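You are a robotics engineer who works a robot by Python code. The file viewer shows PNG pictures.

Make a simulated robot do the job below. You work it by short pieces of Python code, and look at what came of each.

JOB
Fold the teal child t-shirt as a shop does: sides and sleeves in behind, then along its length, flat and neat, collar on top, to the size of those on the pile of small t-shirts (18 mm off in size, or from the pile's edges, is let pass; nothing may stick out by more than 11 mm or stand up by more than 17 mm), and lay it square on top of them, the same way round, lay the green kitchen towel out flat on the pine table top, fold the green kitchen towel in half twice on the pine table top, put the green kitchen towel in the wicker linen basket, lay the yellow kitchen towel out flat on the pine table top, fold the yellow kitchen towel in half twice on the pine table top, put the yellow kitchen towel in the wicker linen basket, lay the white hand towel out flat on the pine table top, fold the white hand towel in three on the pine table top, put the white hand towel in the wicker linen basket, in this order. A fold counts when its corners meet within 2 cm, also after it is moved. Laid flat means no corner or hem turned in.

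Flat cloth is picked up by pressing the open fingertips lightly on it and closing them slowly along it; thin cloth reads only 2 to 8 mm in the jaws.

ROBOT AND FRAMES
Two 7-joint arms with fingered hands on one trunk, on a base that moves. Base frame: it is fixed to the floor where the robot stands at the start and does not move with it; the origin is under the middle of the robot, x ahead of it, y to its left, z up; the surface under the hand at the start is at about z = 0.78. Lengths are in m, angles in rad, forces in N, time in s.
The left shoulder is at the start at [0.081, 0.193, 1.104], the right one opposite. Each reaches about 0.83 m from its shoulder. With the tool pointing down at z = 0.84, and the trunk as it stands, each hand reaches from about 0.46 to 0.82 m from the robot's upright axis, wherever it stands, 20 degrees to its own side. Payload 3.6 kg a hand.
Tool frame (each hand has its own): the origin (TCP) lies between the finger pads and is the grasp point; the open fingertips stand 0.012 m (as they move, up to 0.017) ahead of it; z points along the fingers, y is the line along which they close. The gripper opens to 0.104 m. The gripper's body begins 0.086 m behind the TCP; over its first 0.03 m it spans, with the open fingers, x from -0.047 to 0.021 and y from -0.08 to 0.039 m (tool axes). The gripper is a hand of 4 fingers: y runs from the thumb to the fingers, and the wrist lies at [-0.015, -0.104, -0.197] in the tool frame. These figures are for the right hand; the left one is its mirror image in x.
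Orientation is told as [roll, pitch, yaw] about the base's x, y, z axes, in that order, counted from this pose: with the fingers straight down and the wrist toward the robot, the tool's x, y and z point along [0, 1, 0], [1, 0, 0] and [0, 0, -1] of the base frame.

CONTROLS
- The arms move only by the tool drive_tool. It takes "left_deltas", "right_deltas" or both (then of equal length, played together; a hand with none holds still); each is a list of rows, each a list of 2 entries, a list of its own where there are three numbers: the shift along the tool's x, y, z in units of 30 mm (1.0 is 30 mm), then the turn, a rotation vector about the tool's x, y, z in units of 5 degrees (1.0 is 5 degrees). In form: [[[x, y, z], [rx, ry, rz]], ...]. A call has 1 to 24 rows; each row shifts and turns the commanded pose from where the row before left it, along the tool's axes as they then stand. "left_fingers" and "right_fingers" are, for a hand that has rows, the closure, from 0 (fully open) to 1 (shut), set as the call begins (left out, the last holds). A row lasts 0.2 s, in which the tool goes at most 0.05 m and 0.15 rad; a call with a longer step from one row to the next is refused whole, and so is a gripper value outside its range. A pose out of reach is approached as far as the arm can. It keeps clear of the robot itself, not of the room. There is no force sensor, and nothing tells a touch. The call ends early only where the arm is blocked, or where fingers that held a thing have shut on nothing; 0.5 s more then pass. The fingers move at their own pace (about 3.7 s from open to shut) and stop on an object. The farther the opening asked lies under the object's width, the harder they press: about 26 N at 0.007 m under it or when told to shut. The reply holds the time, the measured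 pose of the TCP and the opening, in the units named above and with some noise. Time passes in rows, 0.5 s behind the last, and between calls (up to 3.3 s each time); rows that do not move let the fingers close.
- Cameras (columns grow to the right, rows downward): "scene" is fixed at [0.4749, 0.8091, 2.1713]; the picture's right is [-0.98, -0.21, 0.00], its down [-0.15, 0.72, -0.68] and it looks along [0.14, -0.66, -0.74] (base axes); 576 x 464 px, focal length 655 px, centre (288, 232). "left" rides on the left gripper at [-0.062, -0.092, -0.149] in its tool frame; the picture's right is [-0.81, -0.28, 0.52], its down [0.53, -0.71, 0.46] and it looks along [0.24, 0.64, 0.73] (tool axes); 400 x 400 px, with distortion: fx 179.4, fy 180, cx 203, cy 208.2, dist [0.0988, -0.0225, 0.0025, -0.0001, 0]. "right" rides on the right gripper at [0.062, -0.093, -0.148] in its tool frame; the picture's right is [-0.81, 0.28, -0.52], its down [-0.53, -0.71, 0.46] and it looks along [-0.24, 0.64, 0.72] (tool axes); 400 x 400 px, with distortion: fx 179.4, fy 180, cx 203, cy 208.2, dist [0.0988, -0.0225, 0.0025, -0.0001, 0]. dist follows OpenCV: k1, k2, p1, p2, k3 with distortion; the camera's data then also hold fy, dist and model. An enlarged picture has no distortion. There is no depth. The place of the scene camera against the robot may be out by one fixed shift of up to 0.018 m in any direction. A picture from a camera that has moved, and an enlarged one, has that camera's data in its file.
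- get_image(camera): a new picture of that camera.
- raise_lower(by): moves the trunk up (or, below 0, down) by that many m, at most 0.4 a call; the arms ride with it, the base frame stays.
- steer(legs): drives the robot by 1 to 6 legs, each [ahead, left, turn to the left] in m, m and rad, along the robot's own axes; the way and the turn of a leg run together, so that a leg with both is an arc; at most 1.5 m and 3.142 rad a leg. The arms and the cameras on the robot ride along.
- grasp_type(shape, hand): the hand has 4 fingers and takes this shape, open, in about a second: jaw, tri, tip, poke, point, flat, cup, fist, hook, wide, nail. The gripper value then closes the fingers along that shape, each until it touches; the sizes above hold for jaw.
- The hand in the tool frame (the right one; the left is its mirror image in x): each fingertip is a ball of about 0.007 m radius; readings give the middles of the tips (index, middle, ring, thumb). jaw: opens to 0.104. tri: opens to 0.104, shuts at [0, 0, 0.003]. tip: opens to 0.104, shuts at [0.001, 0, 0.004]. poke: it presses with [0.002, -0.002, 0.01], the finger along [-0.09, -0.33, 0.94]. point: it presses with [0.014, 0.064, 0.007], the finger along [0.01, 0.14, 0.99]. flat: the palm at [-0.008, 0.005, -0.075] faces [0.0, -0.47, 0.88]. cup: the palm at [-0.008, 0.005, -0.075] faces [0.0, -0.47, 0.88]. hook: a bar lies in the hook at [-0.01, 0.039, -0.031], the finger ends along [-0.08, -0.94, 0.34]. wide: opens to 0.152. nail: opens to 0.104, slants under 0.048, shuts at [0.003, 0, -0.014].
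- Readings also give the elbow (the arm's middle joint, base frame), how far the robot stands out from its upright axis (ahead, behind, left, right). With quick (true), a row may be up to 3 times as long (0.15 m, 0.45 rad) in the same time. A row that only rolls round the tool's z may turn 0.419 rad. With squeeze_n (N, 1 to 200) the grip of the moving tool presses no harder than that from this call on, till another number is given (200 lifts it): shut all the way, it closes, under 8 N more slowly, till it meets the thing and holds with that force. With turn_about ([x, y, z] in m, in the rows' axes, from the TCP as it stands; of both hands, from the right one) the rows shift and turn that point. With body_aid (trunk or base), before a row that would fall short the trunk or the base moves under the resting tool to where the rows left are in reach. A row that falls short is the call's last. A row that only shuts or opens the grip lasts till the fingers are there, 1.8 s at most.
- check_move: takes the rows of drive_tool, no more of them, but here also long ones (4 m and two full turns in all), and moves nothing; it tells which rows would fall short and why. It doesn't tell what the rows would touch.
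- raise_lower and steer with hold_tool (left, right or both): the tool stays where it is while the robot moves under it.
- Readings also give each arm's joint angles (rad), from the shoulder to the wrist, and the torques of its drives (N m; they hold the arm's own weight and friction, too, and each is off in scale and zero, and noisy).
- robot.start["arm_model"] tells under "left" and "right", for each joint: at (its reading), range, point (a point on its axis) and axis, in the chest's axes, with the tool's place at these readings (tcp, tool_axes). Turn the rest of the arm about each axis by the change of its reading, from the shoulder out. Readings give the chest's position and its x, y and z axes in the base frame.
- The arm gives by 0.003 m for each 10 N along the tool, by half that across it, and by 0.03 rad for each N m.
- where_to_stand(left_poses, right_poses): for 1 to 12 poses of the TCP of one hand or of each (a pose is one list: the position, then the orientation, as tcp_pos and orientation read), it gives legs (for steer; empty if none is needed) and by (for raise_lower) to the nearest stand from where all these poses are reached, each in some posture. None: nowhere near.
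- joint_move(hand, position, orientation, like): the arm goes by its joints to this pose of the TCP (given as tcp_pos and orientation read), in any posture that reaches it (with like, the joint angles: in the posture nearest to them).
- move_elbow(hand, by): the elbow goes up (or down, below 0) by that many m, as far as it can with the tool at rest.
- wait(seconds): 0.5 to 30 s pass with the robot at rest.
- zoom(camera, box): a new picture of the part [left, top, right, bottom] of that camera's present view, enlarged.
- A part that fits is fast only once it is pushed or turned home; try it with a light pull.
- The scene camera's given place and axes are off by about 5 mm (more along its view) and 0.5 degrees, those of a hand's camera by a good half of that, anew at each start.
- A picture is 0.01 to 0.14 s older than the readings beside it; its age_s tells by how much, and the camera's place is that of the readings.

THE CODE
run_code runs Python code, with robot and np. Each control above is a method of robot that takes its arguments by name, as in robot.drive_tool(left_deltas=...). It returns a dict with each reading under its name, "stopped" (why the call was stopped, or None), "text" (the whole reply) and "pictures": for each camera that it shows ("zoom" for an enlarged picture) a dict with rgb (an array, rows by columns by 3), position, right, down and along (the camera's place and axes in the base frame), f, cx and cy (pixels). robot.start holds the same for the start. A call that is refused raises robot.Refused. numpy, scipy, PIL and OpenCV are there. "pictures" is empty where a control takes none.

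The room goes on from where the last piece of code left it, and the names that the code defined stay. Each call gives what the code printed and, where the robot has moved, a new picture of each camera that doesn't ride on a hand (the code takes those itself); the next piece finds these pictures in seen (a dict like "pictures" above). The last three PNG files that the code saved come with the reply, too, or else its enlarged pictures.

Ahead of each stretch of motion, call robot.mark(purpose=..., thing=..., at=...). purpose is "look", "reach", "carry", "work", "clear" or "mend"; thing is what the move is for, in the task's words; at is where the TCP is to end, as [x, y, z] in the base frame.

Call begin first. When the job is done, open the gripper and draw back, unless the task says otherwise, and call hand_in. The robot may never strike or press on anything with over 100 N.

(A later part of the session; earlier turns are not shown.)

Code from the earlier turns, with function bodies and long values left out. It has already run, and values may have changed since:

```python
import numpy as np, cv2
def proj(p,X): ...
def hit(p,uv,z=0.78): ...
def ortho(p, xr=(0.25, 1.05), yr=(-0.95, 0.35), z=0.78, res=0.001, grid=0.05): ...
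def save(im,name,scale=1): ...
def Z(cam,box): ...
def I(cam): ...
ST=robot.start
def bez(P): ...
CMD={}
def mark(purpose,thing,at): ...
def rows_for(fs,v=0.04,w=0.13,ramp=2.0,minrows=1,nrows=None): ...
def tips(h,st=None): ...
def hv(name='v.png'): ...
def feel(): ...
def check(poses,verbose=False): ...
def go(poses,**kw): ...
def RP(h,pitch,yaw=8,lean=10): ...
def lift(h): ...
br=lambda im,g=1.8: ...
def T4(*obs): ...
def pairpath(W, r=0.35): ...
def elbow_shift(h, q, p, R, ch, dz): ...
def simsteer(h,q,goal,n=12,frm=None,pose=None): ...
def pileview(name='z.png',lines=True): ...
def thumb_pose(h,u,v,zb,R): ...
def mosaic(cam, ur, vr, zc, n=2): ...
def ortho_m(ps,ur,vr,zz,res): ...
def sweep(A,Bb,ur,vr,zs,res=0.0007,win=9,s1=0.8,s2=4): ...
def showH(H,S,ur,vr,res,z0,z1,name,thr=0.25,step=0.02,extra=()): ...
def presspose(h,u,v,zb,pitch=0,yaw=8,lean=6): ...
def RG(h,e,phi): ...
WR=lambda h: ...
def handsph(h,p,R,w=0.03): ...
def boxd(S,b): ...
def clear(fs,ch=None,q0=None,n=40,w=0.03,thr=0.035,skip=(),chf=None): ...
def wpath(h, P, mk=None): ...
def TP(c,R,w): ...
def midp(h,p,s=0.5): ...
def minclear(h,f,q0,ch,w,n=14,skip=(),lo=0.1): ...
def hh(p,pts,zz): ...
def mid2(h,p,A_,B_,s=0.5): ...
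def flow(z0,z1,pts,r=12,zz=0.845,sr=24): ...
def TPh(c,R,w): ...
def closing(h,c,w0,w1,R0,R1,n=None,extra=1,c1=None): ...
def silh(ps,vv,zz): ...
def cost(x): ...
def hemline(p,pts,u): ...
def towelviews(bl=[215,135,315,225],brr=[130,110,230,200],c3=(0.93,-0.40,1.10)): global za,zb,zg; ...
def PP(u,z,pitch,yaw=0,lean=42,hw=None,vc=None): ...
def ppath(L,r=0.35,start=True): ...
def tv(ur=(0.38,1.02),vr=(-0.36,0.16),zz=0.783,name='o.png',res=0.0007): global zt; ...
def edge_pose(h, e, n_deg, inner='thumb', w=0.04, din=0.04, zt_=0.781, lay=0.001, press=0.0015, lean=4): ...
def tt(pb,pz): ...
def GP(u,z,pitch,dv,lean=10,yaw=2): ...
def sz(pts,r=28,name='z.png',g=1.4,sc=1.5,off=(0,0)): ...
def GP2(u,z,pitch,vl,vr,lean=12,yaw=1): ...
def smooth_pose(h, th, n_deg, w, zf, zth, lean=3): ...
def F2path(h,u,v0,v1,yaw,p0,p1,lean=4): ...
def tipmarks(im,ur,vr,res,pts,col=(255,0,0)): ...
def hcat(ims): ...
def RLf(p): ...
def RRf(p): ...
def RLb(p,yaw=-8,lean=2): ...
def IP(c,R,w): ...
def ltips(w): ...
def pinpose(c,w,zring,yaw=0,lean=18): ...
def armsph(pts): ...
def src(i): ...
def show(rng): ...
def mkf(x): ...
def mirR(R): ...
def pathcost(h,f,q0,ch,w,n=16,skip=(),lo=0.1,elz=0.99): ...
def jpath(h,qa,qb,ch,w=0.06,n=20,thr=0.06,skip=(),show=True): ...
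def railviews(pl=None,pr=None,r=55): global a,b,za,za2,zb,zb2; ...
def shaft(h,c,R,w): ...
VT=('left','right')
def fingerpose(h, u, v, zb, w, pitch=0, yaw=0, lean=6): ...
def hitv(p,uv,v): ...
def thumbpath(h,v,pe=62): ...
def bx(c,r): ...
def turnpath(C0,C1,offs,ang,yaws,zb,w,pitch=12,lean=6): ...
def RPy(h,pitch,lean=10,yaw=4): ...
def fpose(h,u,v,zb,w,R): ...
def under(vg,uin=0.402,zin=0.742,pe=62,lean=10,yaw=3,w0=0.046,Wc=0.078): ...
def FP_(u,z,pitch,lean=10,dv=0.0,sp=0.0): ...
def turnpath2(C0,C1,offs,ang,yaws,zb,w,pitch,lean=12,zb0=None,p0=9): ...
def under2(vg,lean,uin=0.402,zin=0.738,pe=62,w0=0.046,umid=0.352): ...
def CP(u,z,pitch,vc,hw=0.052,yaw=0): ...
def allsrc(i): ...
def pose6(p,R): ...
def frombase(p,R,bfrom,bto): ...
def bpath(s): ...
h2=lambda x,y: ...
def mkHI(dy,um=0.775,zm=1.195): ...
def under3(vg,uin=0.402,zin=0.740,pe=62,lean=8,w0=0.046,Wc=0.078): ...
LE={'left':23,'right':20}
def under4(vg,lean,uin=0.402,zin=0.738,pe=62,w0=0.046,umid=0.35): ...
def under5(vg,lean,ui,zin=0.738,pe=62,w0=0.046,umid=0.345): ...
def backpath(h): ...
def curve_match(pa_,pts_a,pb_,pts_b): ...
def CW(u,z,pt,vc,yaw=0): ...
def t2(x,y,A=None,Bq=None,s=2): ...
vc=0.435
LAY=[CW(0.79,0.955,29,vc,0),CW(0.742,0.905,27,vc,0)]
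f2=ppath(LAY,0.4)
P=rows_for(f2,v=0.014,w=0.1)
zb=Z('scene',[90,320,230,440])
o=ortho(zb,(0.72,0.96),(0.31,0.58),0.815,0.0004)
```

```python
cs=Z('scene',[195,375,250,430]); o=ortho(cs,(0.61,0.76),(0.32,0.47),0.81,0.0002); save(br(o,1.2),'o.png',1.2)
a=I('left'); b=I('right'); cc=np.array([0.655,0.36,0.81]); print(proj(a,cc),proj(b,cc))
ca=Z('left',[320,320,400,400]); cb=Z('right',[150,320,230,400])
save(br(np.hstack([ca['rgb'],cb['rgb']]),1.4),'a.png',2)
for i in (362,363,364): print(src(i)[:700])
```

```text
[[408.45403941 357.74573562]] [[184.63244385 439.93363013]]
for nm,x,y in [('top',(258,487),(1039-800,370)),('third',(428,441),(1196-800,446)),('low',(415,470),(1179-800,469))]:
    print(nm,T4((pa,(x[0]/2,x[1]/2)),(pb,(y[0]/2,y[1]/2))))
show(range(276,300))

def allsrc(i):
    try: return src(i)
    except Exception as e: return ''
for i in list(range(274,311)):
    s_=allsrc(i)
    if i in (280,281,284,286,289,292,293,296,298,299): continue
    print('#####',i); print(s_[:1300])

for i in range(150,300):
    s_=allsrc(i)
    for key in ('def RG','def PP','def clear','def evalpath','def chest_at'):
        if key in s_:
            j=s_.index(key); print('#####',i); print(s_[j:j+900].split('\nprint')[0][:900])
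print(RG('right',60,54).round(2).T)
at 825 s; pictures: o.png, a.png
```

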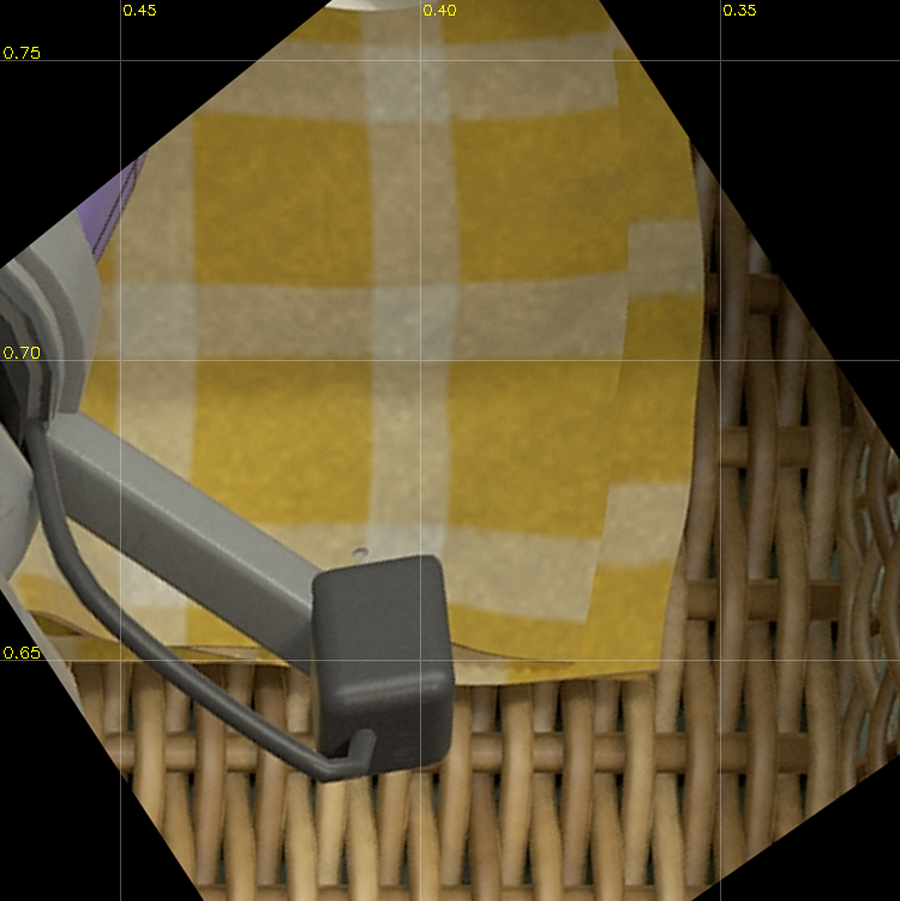

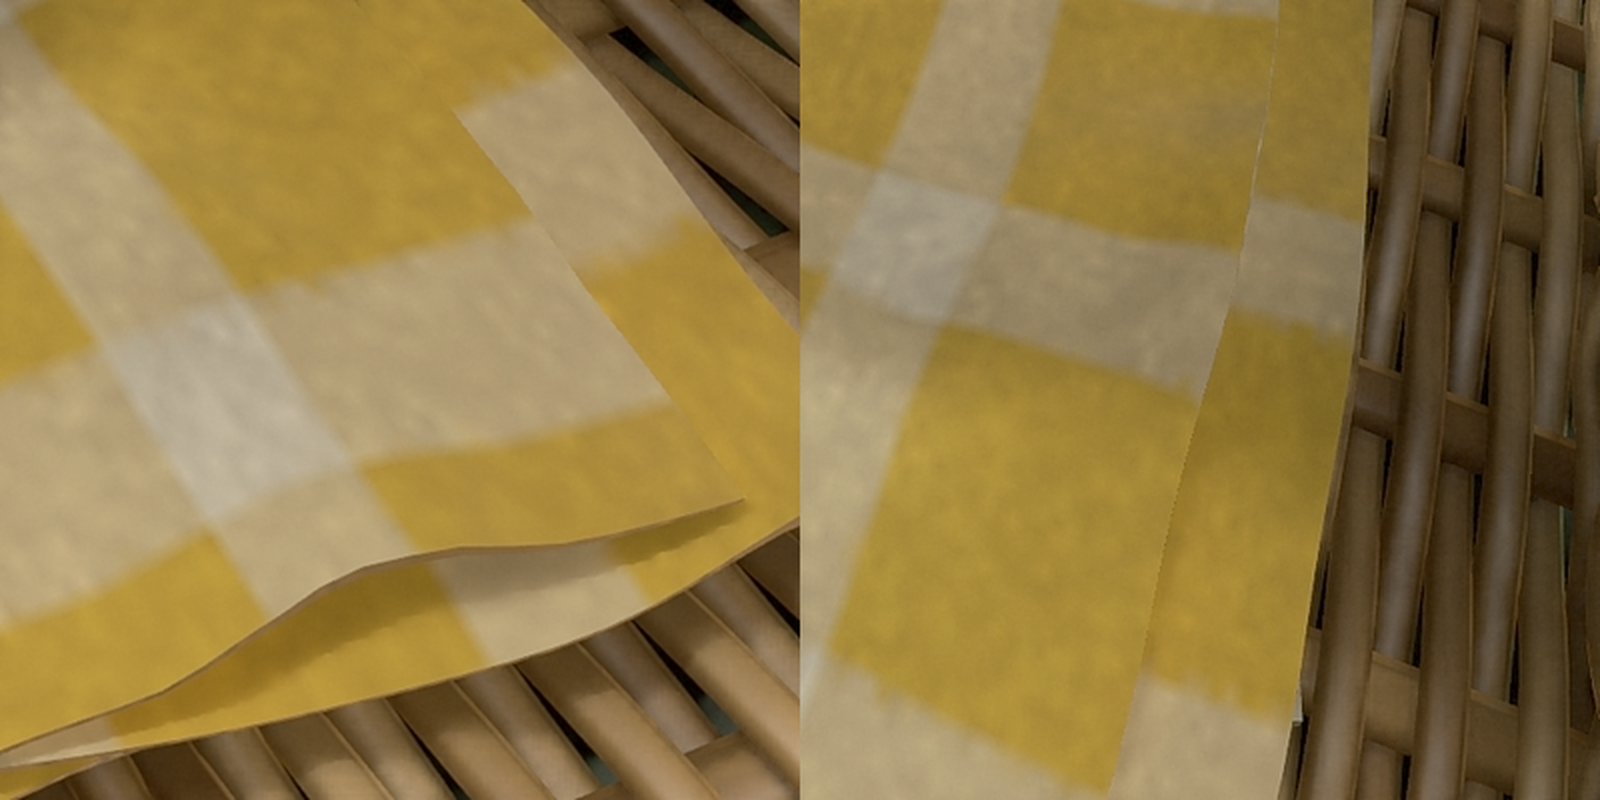

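```python
LAY=[CW(0.727,0.873,25,vc,0),CW(0.719,0.840,22,vc,0)]
f2=ppath(LAY,0.4)
q=clear(f2,w=0.0,thr=0.04,skip=('green',))
P=rows_for(f2,v=0.012,w=0.1); print(len(P['left']),check(P))
```

```text
left err 0.0 margin 0.78 (0.48, 4) q [ 1.6   0.83 -1.29  1.71  0.65 -0.48  1.05] el [0.31 0.72 1.  ] | bskL 0.028@1.00#10, bskN 0.029@1.00#13
right err 0.0 margin 0.64 (0.43, 4) q [ 1.86  0.51 -1.69  1.84  0.16 -1.22  1.95] el [0.53 0.02 1.03] | bskR 0.012@1.00#10, bskN 0.033@1.00#13
  arms apart 0.030@0.80 #12 #12
8 True
at 825 s; pictures: scene
```

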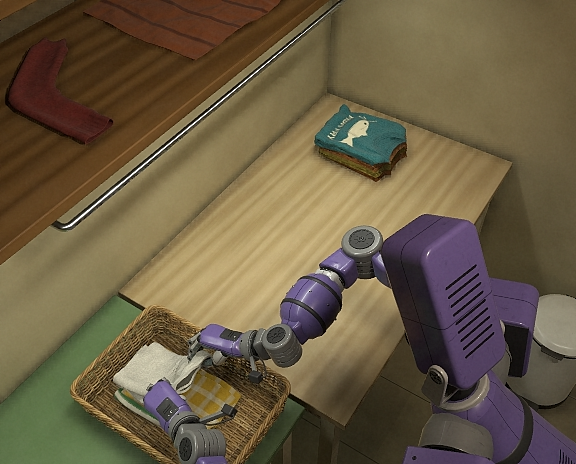

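```python
LAY=[CW(0.727,0.873,24,vc,0),CW(0.719,0.842,19,vc+0.001,0)]
f2=ppath(LAY,0.4)
q=clear(f2,w=0.0,thr=0.04,skip=('green',))
P=rows_for(f2,v=0.012,w=0.1)
st=go(P); feel()
zb=Z('scene',[100,310,290,464]); save(br(zb['rgb'],1.2),'z0.png',1.6); a,b=hv()
o=ortho(zb,(0.62,0.96),(0.31,0.58),0.825,0.0005); save(br(o,1.1),'o.png',1.3)
```

```text
left err 0.0 margin 0.78 (0.43, 4) q [ 1.66  0.83 -1.33  1.69  0.76 -0.51  1.  ] el [0.32 0.72 1.01] | bskL 0.031@1.00#10, bskN 0.039@1.00#13
right err 0.0 margin 0.65 (0.38, 4) q [ 1.88  0.51 -1.67  1.83  0.24 -1.2   1.92] el [0.53 0.03 1.03] | bskR 0.017@1.00#10
  arms apart 0.030@0.03 #12 #12
l [0.7192 0.4804 0.8414] d [ 0.2 -1.9 -0.6] ang 0.4 w 0.0004 q [ 1.66  0.83 -1.34  1.69  0.75 -0.5   1.02] el [0.32 0.72 1.01]
r [0.7196 0.3905 0.8422] d [0.6 0.8 0.2] ang 0.3 w 0.002 q [ 1.87  0.51 -1.67  1.83  0.24 -1.2   1.92] el [0.53 0.03 1.03]
base [0.112 0.266] 11.9 chest [0.177 0.279 1.118] t 826.8
l tips [[-9.2, 11.2, 5.1], [13.5, 6.0, 2.9], [28.5, 0.7, 0.6], [1.0, -3.9, 1.1]] tq [15.2, 4.83, 6.84, 0.77, -0.26, 0.2, -0.07] tipz [0.8371 0.8289 0.8236 0.8318]
r tips [[2.5, 7.3, 4.1], [-11.9, 7.7, 3.1], [-28.4, 2.6, 1.3], [-0.3, -10.6, 3.5]] tq [12.17, 1.38, 4.93, 1.97, -0.73, -0.8, 0.07] tipz [0.8348 0.8311 0.8257 0.8285]
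at 827 s; pictures: scene, z0.png, v.png, o.png
```

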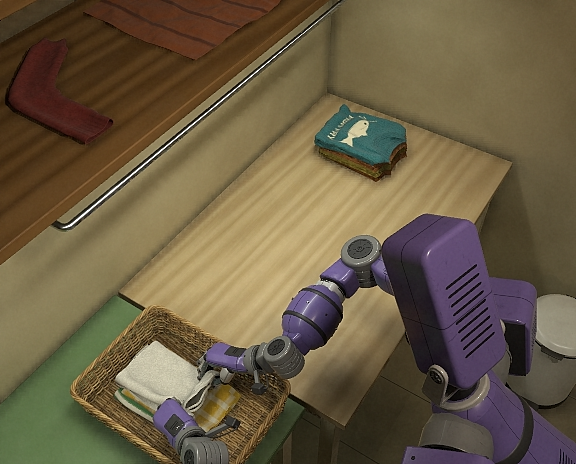

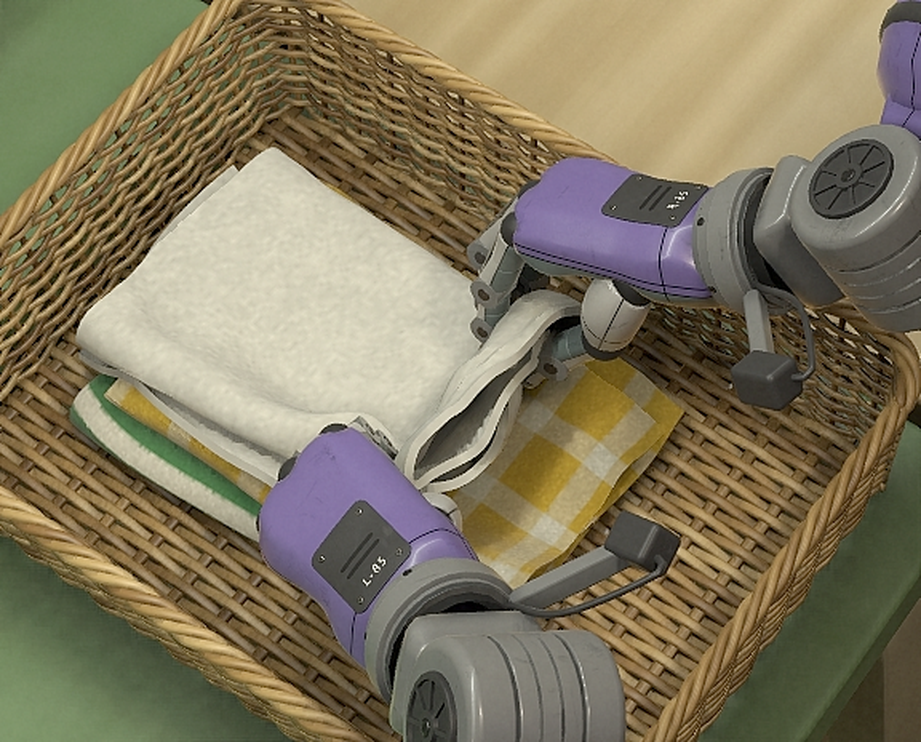

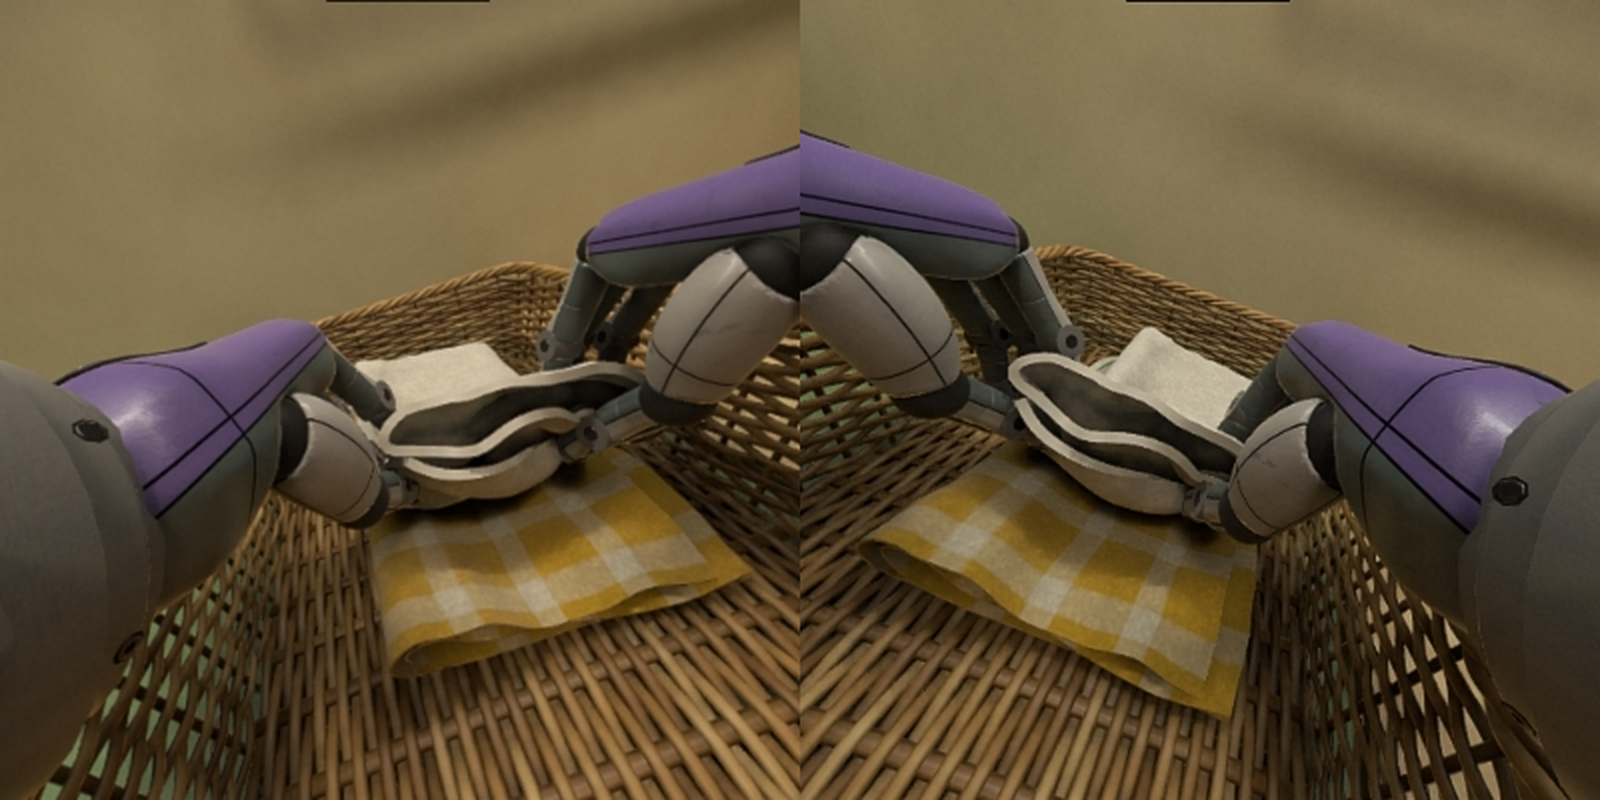

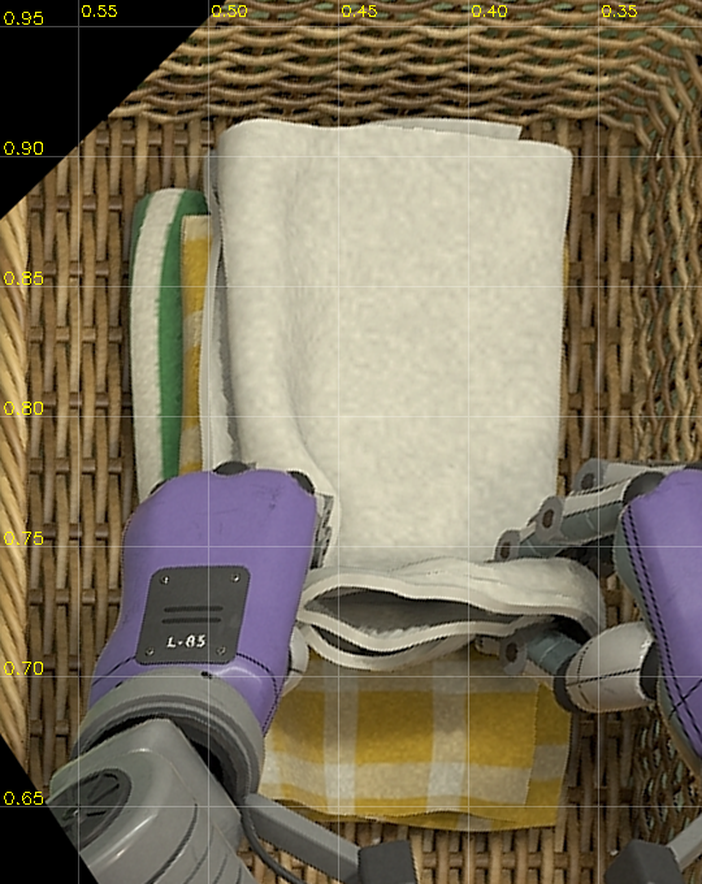

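```python
th={h:CMD[h][0]+CMD[h][1]@np.array([0,-0.010,0.003]) for h in VT}; print(th)
P1={h:closing(h,th[h],0.004,0.046,CMD[h][1],RP(h,15,0,LE[h]),extra=0,c1=th[h]+[-0.040,0,-0.002]) for h in VT}
ff={h:bez([CMD[h],P1[h][-1]]) for h in VT}; clear(ff,w=0.046,thr=0.04,skip=('green',))
mark('clear','white hand towel',(0.70,0.436,0.845))
st=go(P1,lw=0.046,rw=0.046); feel()
zb=Z('scene',[100,310,290,464]); o=ortho(zb,(0.62,0.96),(0.31,0.58),0.825,0.0005); save(br(o,1.1),'o.png',1.3); a,b=hv()
```

```text
{'left': array([0.71044388, 0.48112781, 0.83613326]), 'right': array([0.71046262, 0.39072606, 0.83607883])}
left err 0.0 margin 0.76 (1.0, 4) q [ 1.7   0.87 -1.37  1.76  0.84 -0.57  1.  ] el [0.31 0.73 1.02] | bskL 0.031@0.00#10, bskN 0.039@0.00#13
right err 0.0 margin 0.63 (1.0, 4) q [ 1.89  0.52 -1.65  1.88  0.33 -1.24  1.91] el [0.53 0.02 1.04] | bskR 0.017@0.00#10
  arms apart 0.030@1.00 #12 #12
l [0.6995 0.4823 0.8453] d [ 0.  -0.   0.5] ang 0.3 w 0.0273 q [ 1.69  0.87 -1.36  1.76  0.83 -0.58  1.01] el [0.31 0.73 1.02]
r [0.7002 0.3892 0.8452] d [ 0.7 -0.5  0.4] ang 0.2 w 0.0472 q [ 1.9   0.52 -1.66  1.88  0.33 -1.24  1.92] el [0.53 0.02 1.04]
base [0.112 0.266] 11.9 chest [0.177 0.279 1.118] t 829.0
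l tips [[-7.1, 23.1, 3.5], [12.1, 20.7, 2.6], [27.3, 19.3, 0.0], [-1.0, -11.7, -0.1]] tq [14.38, 2.86, 6.84, 2.06, 0.12, 0.8, 0.04] tipz [0.8439 0.8368 0.833  0.8357]
r tips [[5.9, 31.3, 4.2], [-11.5, 29.6, 4.3], [-26.9, 30.2, -0.8], [0.8, -30.7, 2.5]] tq [12.47, -0.45, 5.49, 2.2, -0.78, 0.06, 0.1] tipz [0.8445 0.8382 0.8379 0.8282]
at 829 s; pictures: scene, o.png, v.png
```

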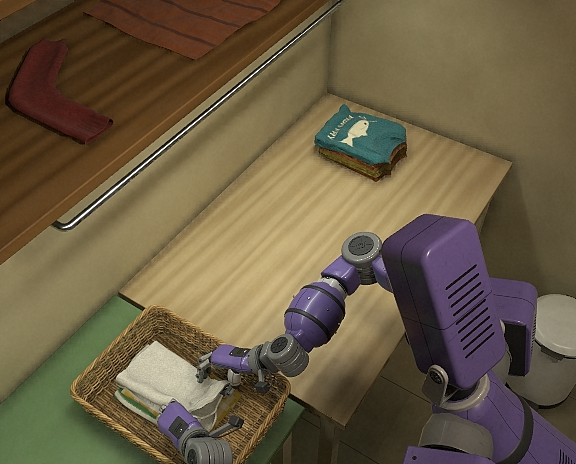

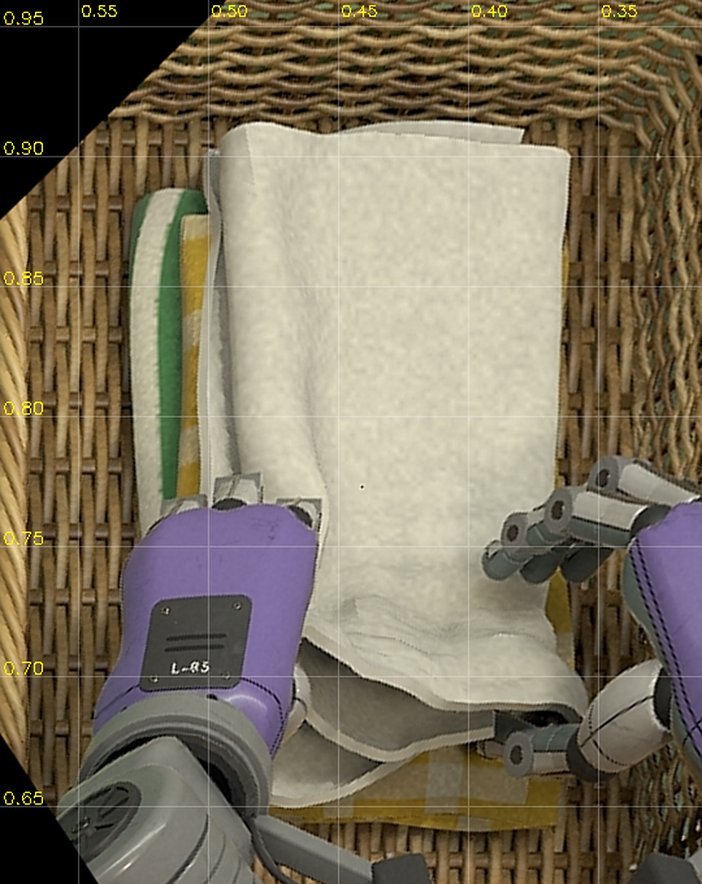

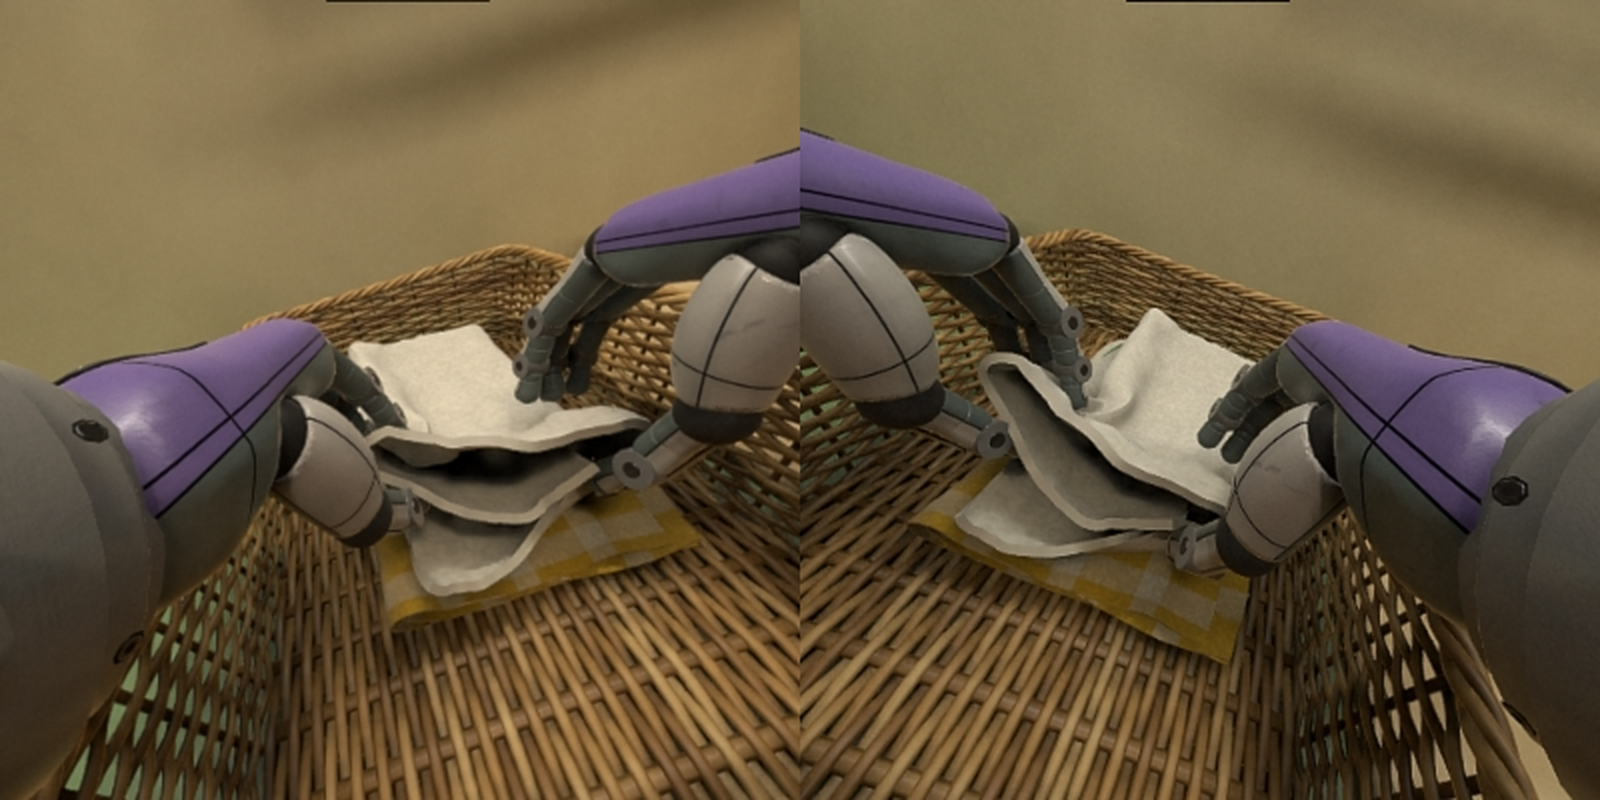

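```python
th={h:CMD[h][0]+CMD[h][1]@np.array([0,-0.0308,0.003]) for h in VT}; print(th)
P={h:closing(h,th[h],0.046,0.085,CMD[h][1],RP(h,11,0,LE[h]),extra=0,c1=th[h]+[-0.034,0,0.0]) for h in VT}
ff={h:bez([CMD[h],P[h][-1]]) for h in VT}; clear(ff,w=0.085,thr=0.04,skip=('green',))
print(P['left'][-1][0])
st=go(P,lw=0.085,rw=0.085); feel()
zb=Z('scene',[100,310,290,464]); o=ortho(zb,(0.60,0.96),(0.31,0.58),0.825,0.0005); save(br(o,1.1),'o.png',1.3); a,b=hv()
```

```text
{'left': array([0.67044388, 0.48112781, 0.83413326]), 'right': array([0.67046262, 0.39072606, 0.83407883])}
left err 0.0 margin 0.73 (1.0, 4) q [ 1.73  0.89 -1.38  1.79  0.93 -0.64  0.98] el [0.31 0.73 1.03] | bskL 0.035@0.00#10
right err 0.0 margin 0.6 (1.0, 4) q [ 1.91  0.52 -1.64  1.91  0.43 -1.26  1.9 ] el [0.53 0.02 1.04] | bskR 0.020@0.00#7
  arms apart 0.030@1.00 #12 #12
[0.6852928  0.4823     0.84644173]
l [0.6859 0.4822 0.8465] d [ 0.6 -0.1  0.1] ang 0.1 w 0.0831 q [ 1.73  0.88 -1.37  1.78  0.93 -0.64  0.97] el [0.31 0.73 1.02]
r [0.686  0.3897 0.8469] d [0.7 0.  0.5] ang 0.3 w 0.0842 q [ 1.9   0.52 -1.64  1.91  0.42 -1.26  1.9 ] el [0.53 0.02 1.04]
base [0.112 0.266] 11.9 chest [0.177 0.279 1.118] t 831.1
l tips [[-6.6, 50.4, 3.9], [12.0, 48.2, 3.5], [28.5, 50.6, 0.1], [-0.3, -50.6, 3.2]] tq [14.78, 2.06, 6.62, 1.64, 0.06, 0.77, 0.05] tipz [0.8481 0.8409 0.8381 0.8271]
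r tips [[6.1, 49.9, 3.9], [-11.0, 49.3, 3.8], [-27.8, 49.8, 0.7], [-0.4, -50.3, 4.0]] tq [12.53, -0.34, 5.42, 2.41, -0.75, 0.1, 0.09] tipz [0.8481 0.8424 0.8397 0.8262]
at 831 s; pictures: scene, o.png, v.png
```

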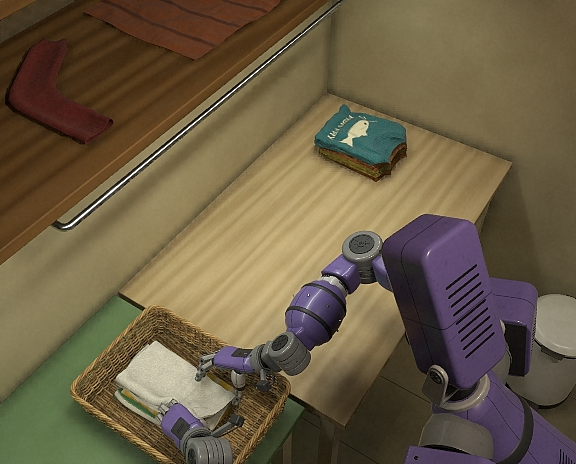

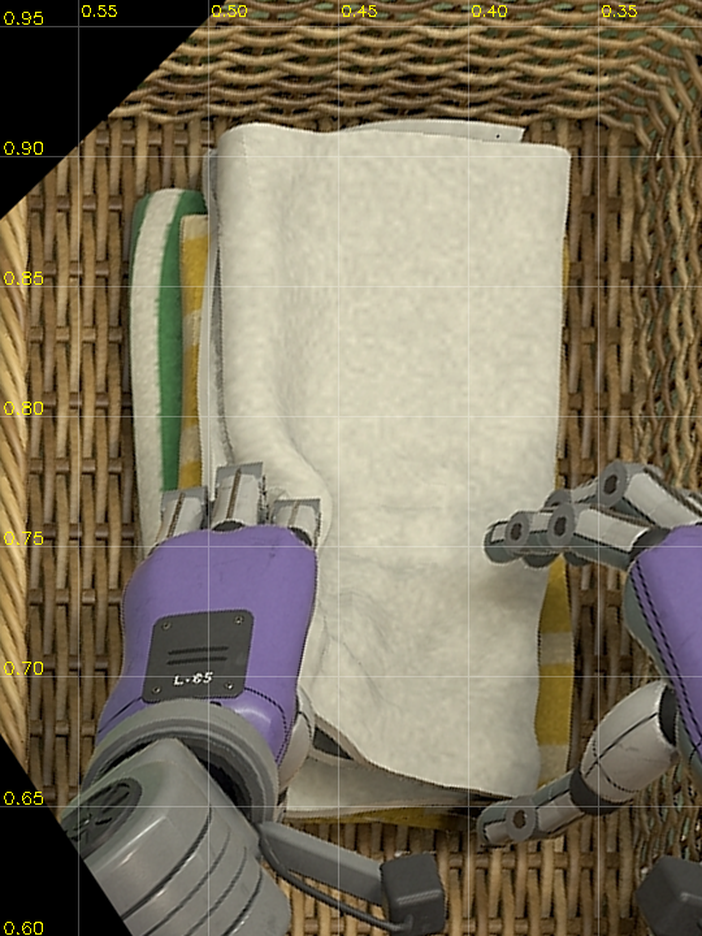

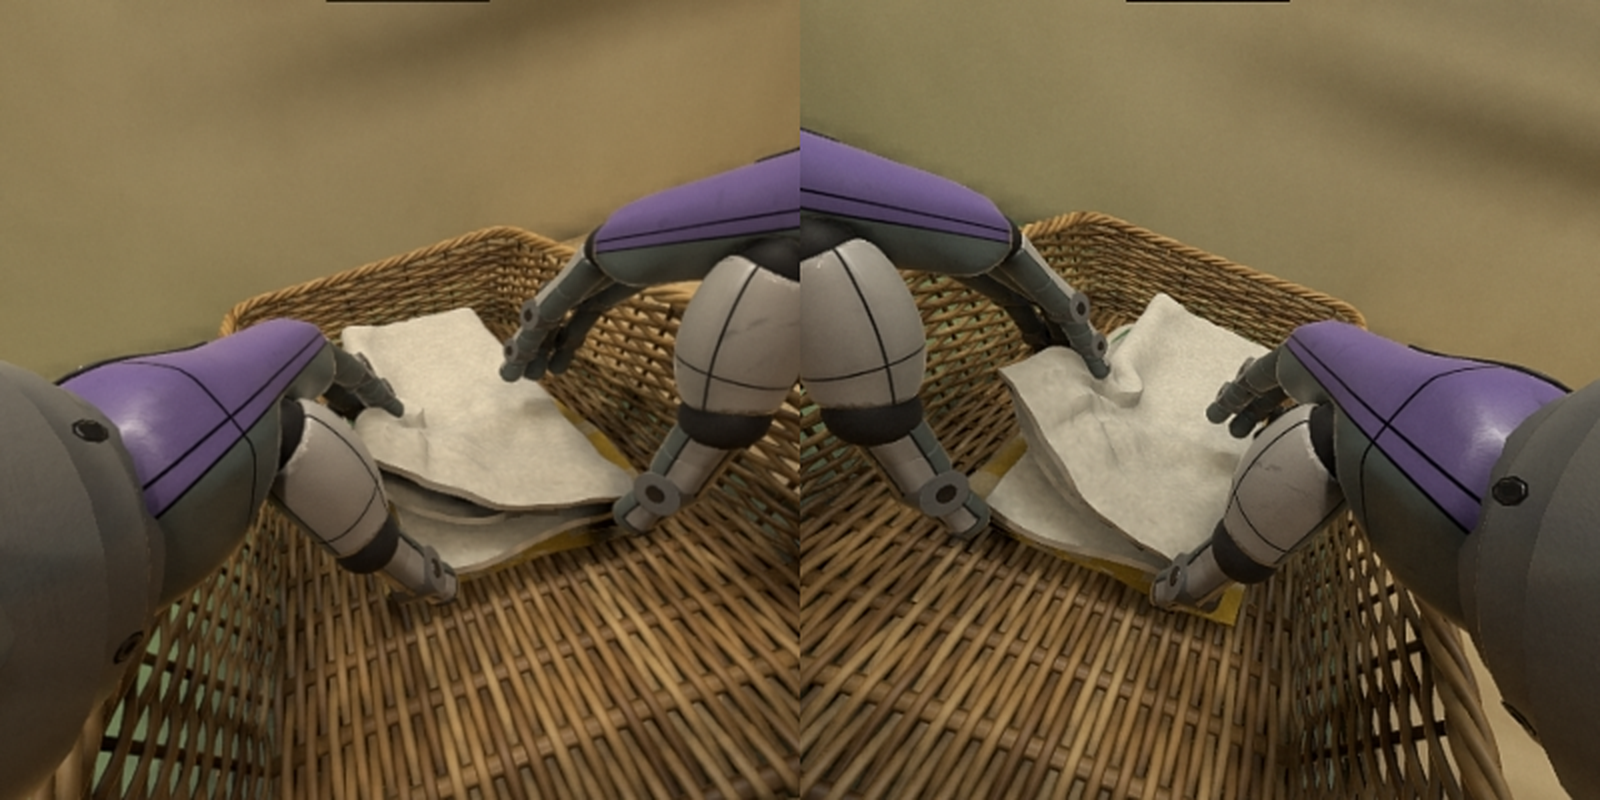

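```python
ca=Z('left',[160,180,260,280]); cb=Z('right',[75,155,195,275])
save(br(np.hstack([ca['rgb'],cb['rgb']]),1.2),'a.png',2)
print(tips('left').round(4)); print(tips('right').round(4))
```

```text
[[0.7355 0.4746 0.8551]
 [0.7347 0.4919 0.8479]
 [0.7377 0.5084 0.8451]
 [0.6368 0.4807 0.8341]]
[[0.7353 0.3968 0.8551]
 [0.7358 0.3807 0.8494]
 [0.7369 0.3639 0.8467]
 [0.6375 0.3907 0.8332]]
at 831 s; pictures: a.png
```

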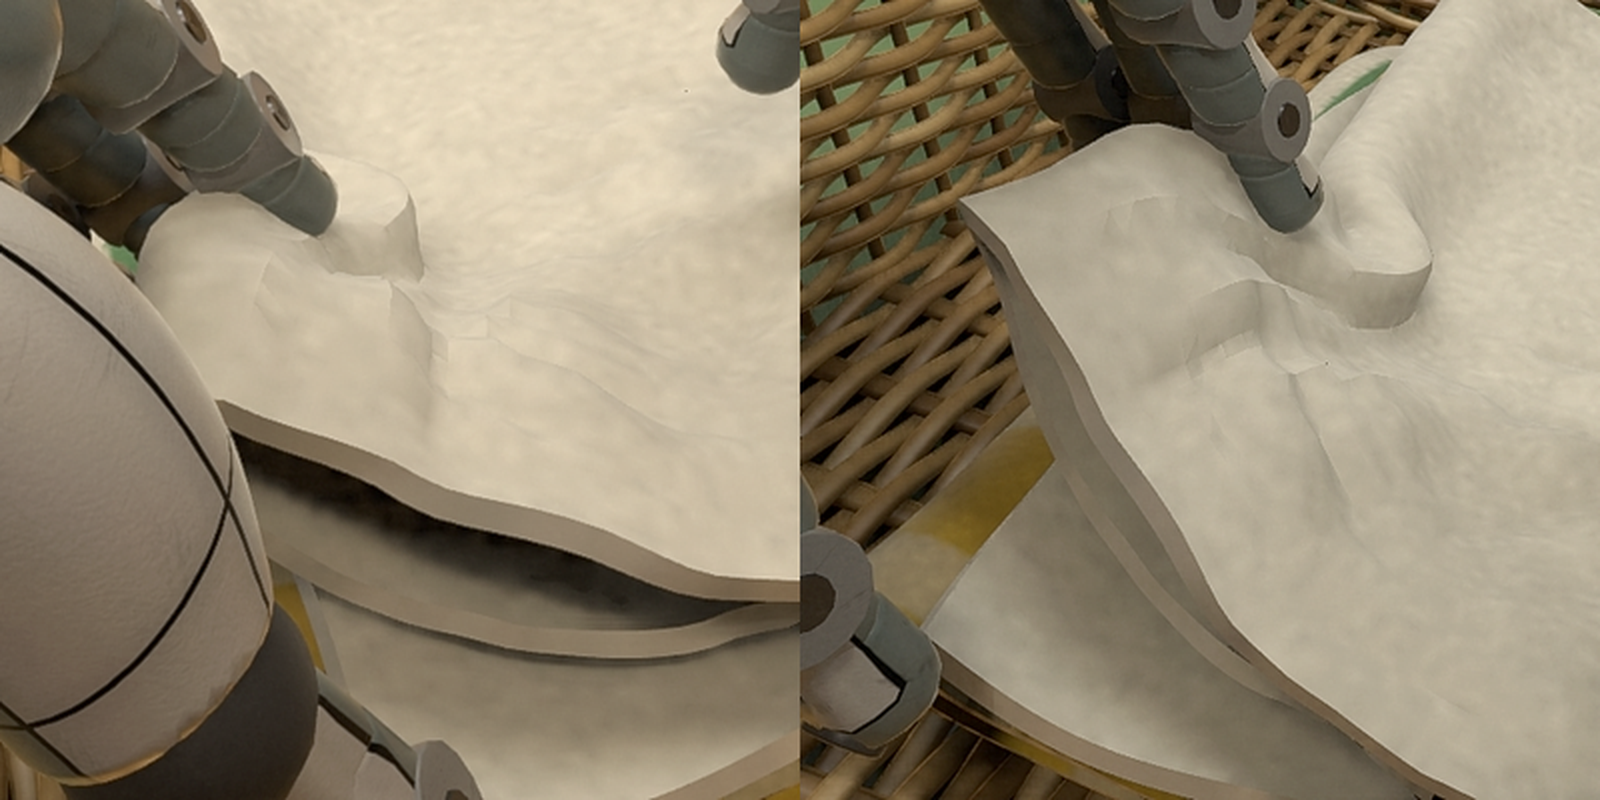

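```python
for v_ in (0.48,0.49,0.50): print(v_,hitv(cb,np.array([(162,200),(350,125)])/2,v_).round(3).tolist())
print('kink tip',t2((412,195),(632,262)), 'flap corner',hit(cb,np.array([(125,633)])/2,0.812).round(3))
print('wrinkle',t2((388,280),(460,280)))
def stroke(pt,w,c): 
    R=RP('left',pt,0,LE['left']); p,R=TPh(c,R,w); t=w/2+0.0072
    tp=p+np.array([[-0.0063,t,0.004],[0.0112,t,0.0043],[0.0275,t,0.0]])@R.T; return p,R,tp
for pt,w,c in [(11,0.085,(0.6365,0.481,0.834)),(8,0.06,(0.634,0.48,0.834)),(5,0.034,(0.629,0.478,0.833))]:
    p,R,tp=stroke(pt,w,c); print(p.round(4),tp.round(4).tolist())
clear({'left':bez([CMD['left'],(p,R)]),'right':bez([CMD['right'],CMD['right']])},w=0.05,thr=0.05,skip=('green',))
```

```text
0.48 [[0.662, 0.48, 0.899], [0.7, 0.48, 0.889]]
0.49 [[0.675, 0.49, 0.887], [0.717, 0.49, 0.876]]
0.5 [[0.687, 0.5, 0.876], [0.734, 0.5, 0.864]]
kink tip (array([0.761 , 0.4536, 0.8332]), [[-1.8, -6.0], [-1.9, 4.9]]) flap corner [[0.661 0.494 0.812]]
wrinkle (array([0.7101, 0.4669, 0.8593]), [[-0.9, -2.6], [-0.8, 2.1]])
[0.6853 0.4822 0.8463] [[0.7344, 0.4748, 0.8546], [0.7357, 0.4908, 0.8476], [0.7362, 0.5075, 0.8452]]
[0.671  0.4812 0.842 ] [[0.7081, 0.4738, 0.846], [0.709, 0.4898, 0.8389], [0.7094, 0.5065, 0.8365]]
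[0.6535 0.4792 0.8379] [[0.6777, 0.4718, 0.8388], [0.6783, 0.4878, 0.8317], [0.6785, 0.5045, 0.8293]]
left err 0.0 margin 0.65 (1.0, 4) q [ 1.74  0.92 -1.39  1.86  1.   -0.73  0.99] el [0.3  0.74 1.03] | bskL 0.034@1.00#7, bskN 0.022@1.00#9
right err 0.0 margin 0.6 (0.0, 4) q [ 1.9   0.53 -1.63  1.91  0.42 -1.26  1.89] el [0.53 0.02 1.04] | bskR 0.021@0.05#7, bskN 0.046@0.00#9
  arms apart 0.028@0.93 #12 #12
at 831 s; pictures: none, as the robot has not moved
```

```python
c0=np.array([0.6365,0.481,0.834]); c1=np.array([0.628,0.478,0.834])
P={'left':closing('left',c0,0.085,0.036,CMD['left'][1],RP('left',5,0,LE['left']),extra=0,c1=c1)}
mark('work','white hand towel',(0.654,0.479,0.839))
st=go(P,lw=0.036); feel()
zb=Z('scene',[100,310,290,464]); o=ortho(zb,(0.60,0.96),(0.31,0.58),0.825,0.0005); save(br(o,1.1),'o.png',1.3); a,b=hv()
```

```text
l [0.6544 0.479  0.8396] d [ 0.9 -0.1  0.6] ang 0.2 w 0.0187 q [ 1.75  0.92 -1.41  1.86  1.   -0.72  1.  ] el [0.3  0.74 1.03]
r [0.686  0.3897 0.8468] d [0.7 0.  0.4] ang 0.3 w 0.0842 q [ 1.9   0.52 -1.64  1.91  0.42 -1.26  1.9 ] el [0.53 0.02 1.04]
base [0.112 0.266] 11.9 chest [0.177 0.279 1.118] t 833.2
l tips [[-5.9, 16.0, 3.7], [11.9, 14.5, 3.9], [28.4, 10.1, -0.1], [-0.3, -14.9, 2.1]] tq [13.81, 2.83, 6.68, 1.97, 0.12, 0.66, 0.03] tipz [0.8329 0.8257 0.8225 0.8295]
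r tips [[6.1, 49.9, 3.9], [-11.0, 49.3, 3.8], [-27.8, 49.8, 0.7], [-0.4, -50.3, 4.0]] tq [12.59, -0.09, 5.43, 2.34, -0.76, 0.11, 0.11] tipz [0.848  0.8423 0.8396 0.8261]
at 833 s; pictures: scene, o.png, v.png
```

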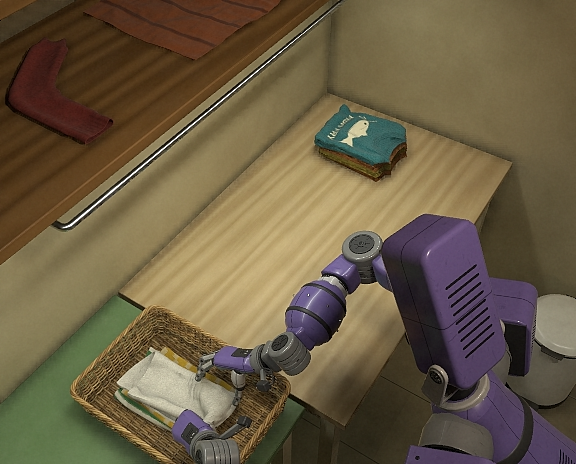

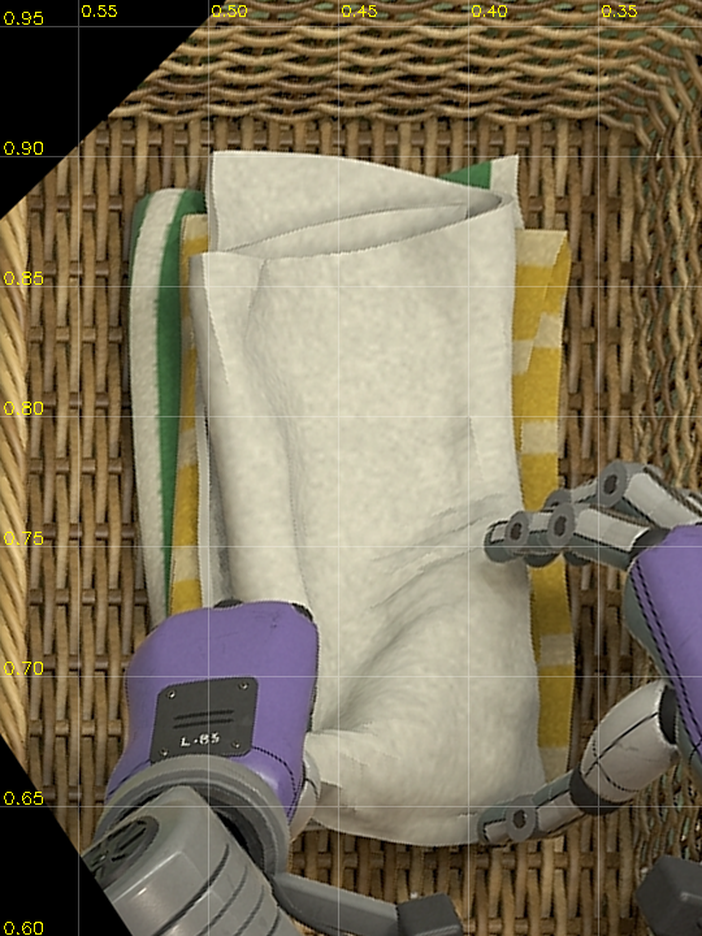

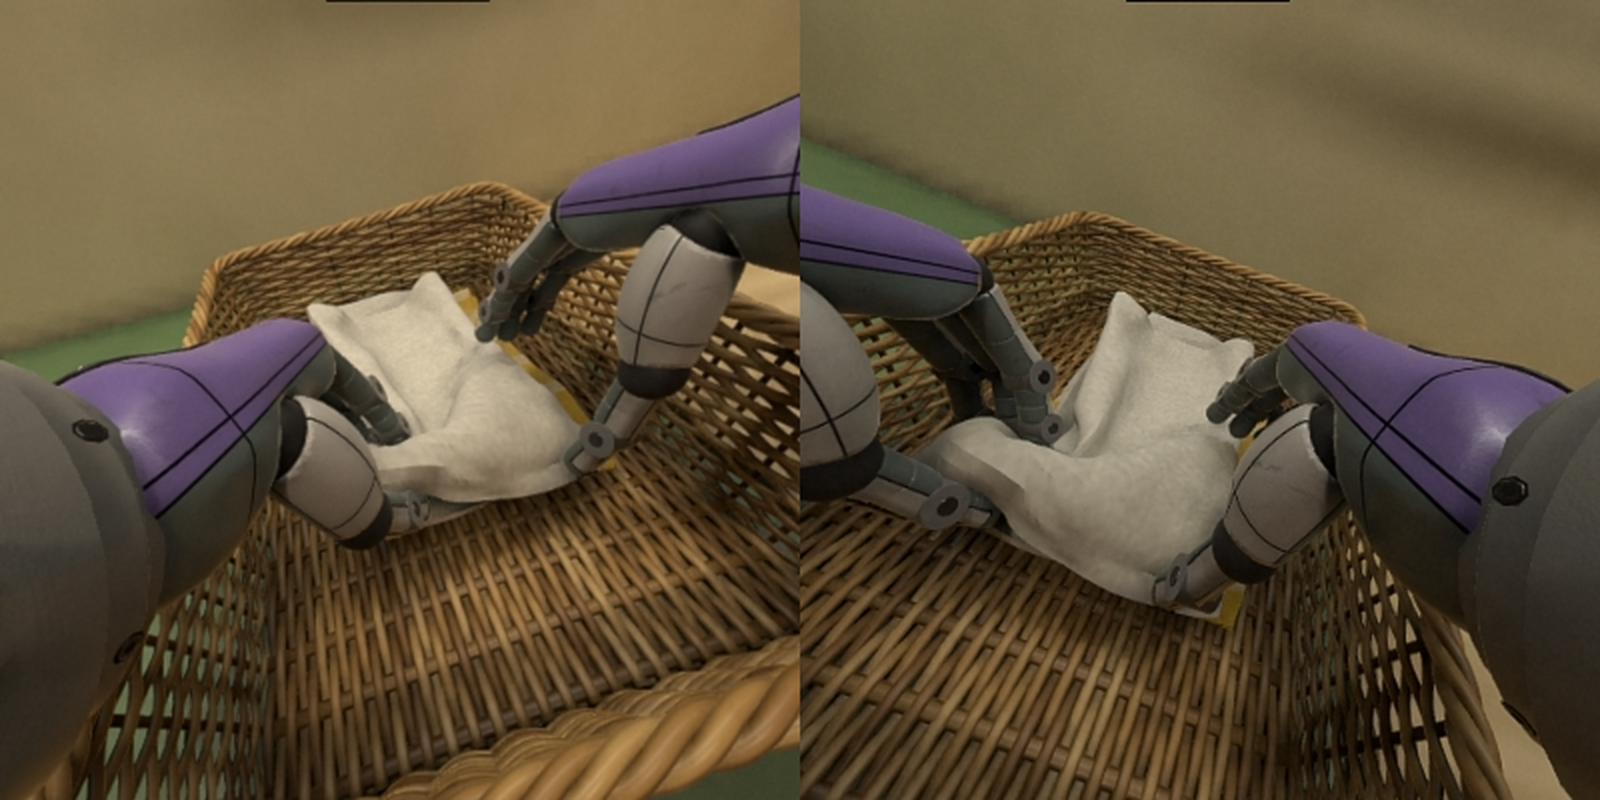

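```python
ca=Z('left',[150,170,270,290]); cb=Z('right',[45,160,185,300])
save(br(np.hstack([ca['rgb'],cb['rgb']]),1.3),'a.png',2)
cs=Z('scene',[105,335,215,425]); save(br(cs['rgb'],1.0),'z0.png',1.6)
print(tips('left').round(4)); print(ST['text'][:600])
```

```text
[[0.6704 0.4722 0.8399]
 [0.6695 0.4885 0.8327]
 [0.6654 0.5052 0.8295]
 [0.6397 0.4779 0.8365]]
time_s: 833.2
left_tcp_pos: [0.7838, 0.2082, 0.8396]
left_orientation: [-0.403, -0.089, -0.37]
left_grip_width: 0.0187
left_shape: jaw
left_fingertips: [[-0.0059, 0.016, 0.0037], [0.0119, 0.0145, 0.0039], [0.0284, 0.0101, -0.0001], [-0.0003, -0.0149, 0.0021]]
left_joint angles: [1.754, 0.925, -1.408, 1.862, 0.995, -0.719, 0.998]
left_joint torques: [13.81, 2.83, 6.68, 1.97, 0.12, 0.66, 0.03]
left_elbow: [0.548, 0.578, 1.033]
right_tcp_pos: [0.7808, 0.1135, 0.8468]
right_orientation: [0.349, -0.197, -0.372]
right_grip_width: 0.0842
right_shape: jaw
right_fingertips: [[0.0061, 0.0499, 0.0039], [
at 833 s; pictures: a.png, z0.png
```

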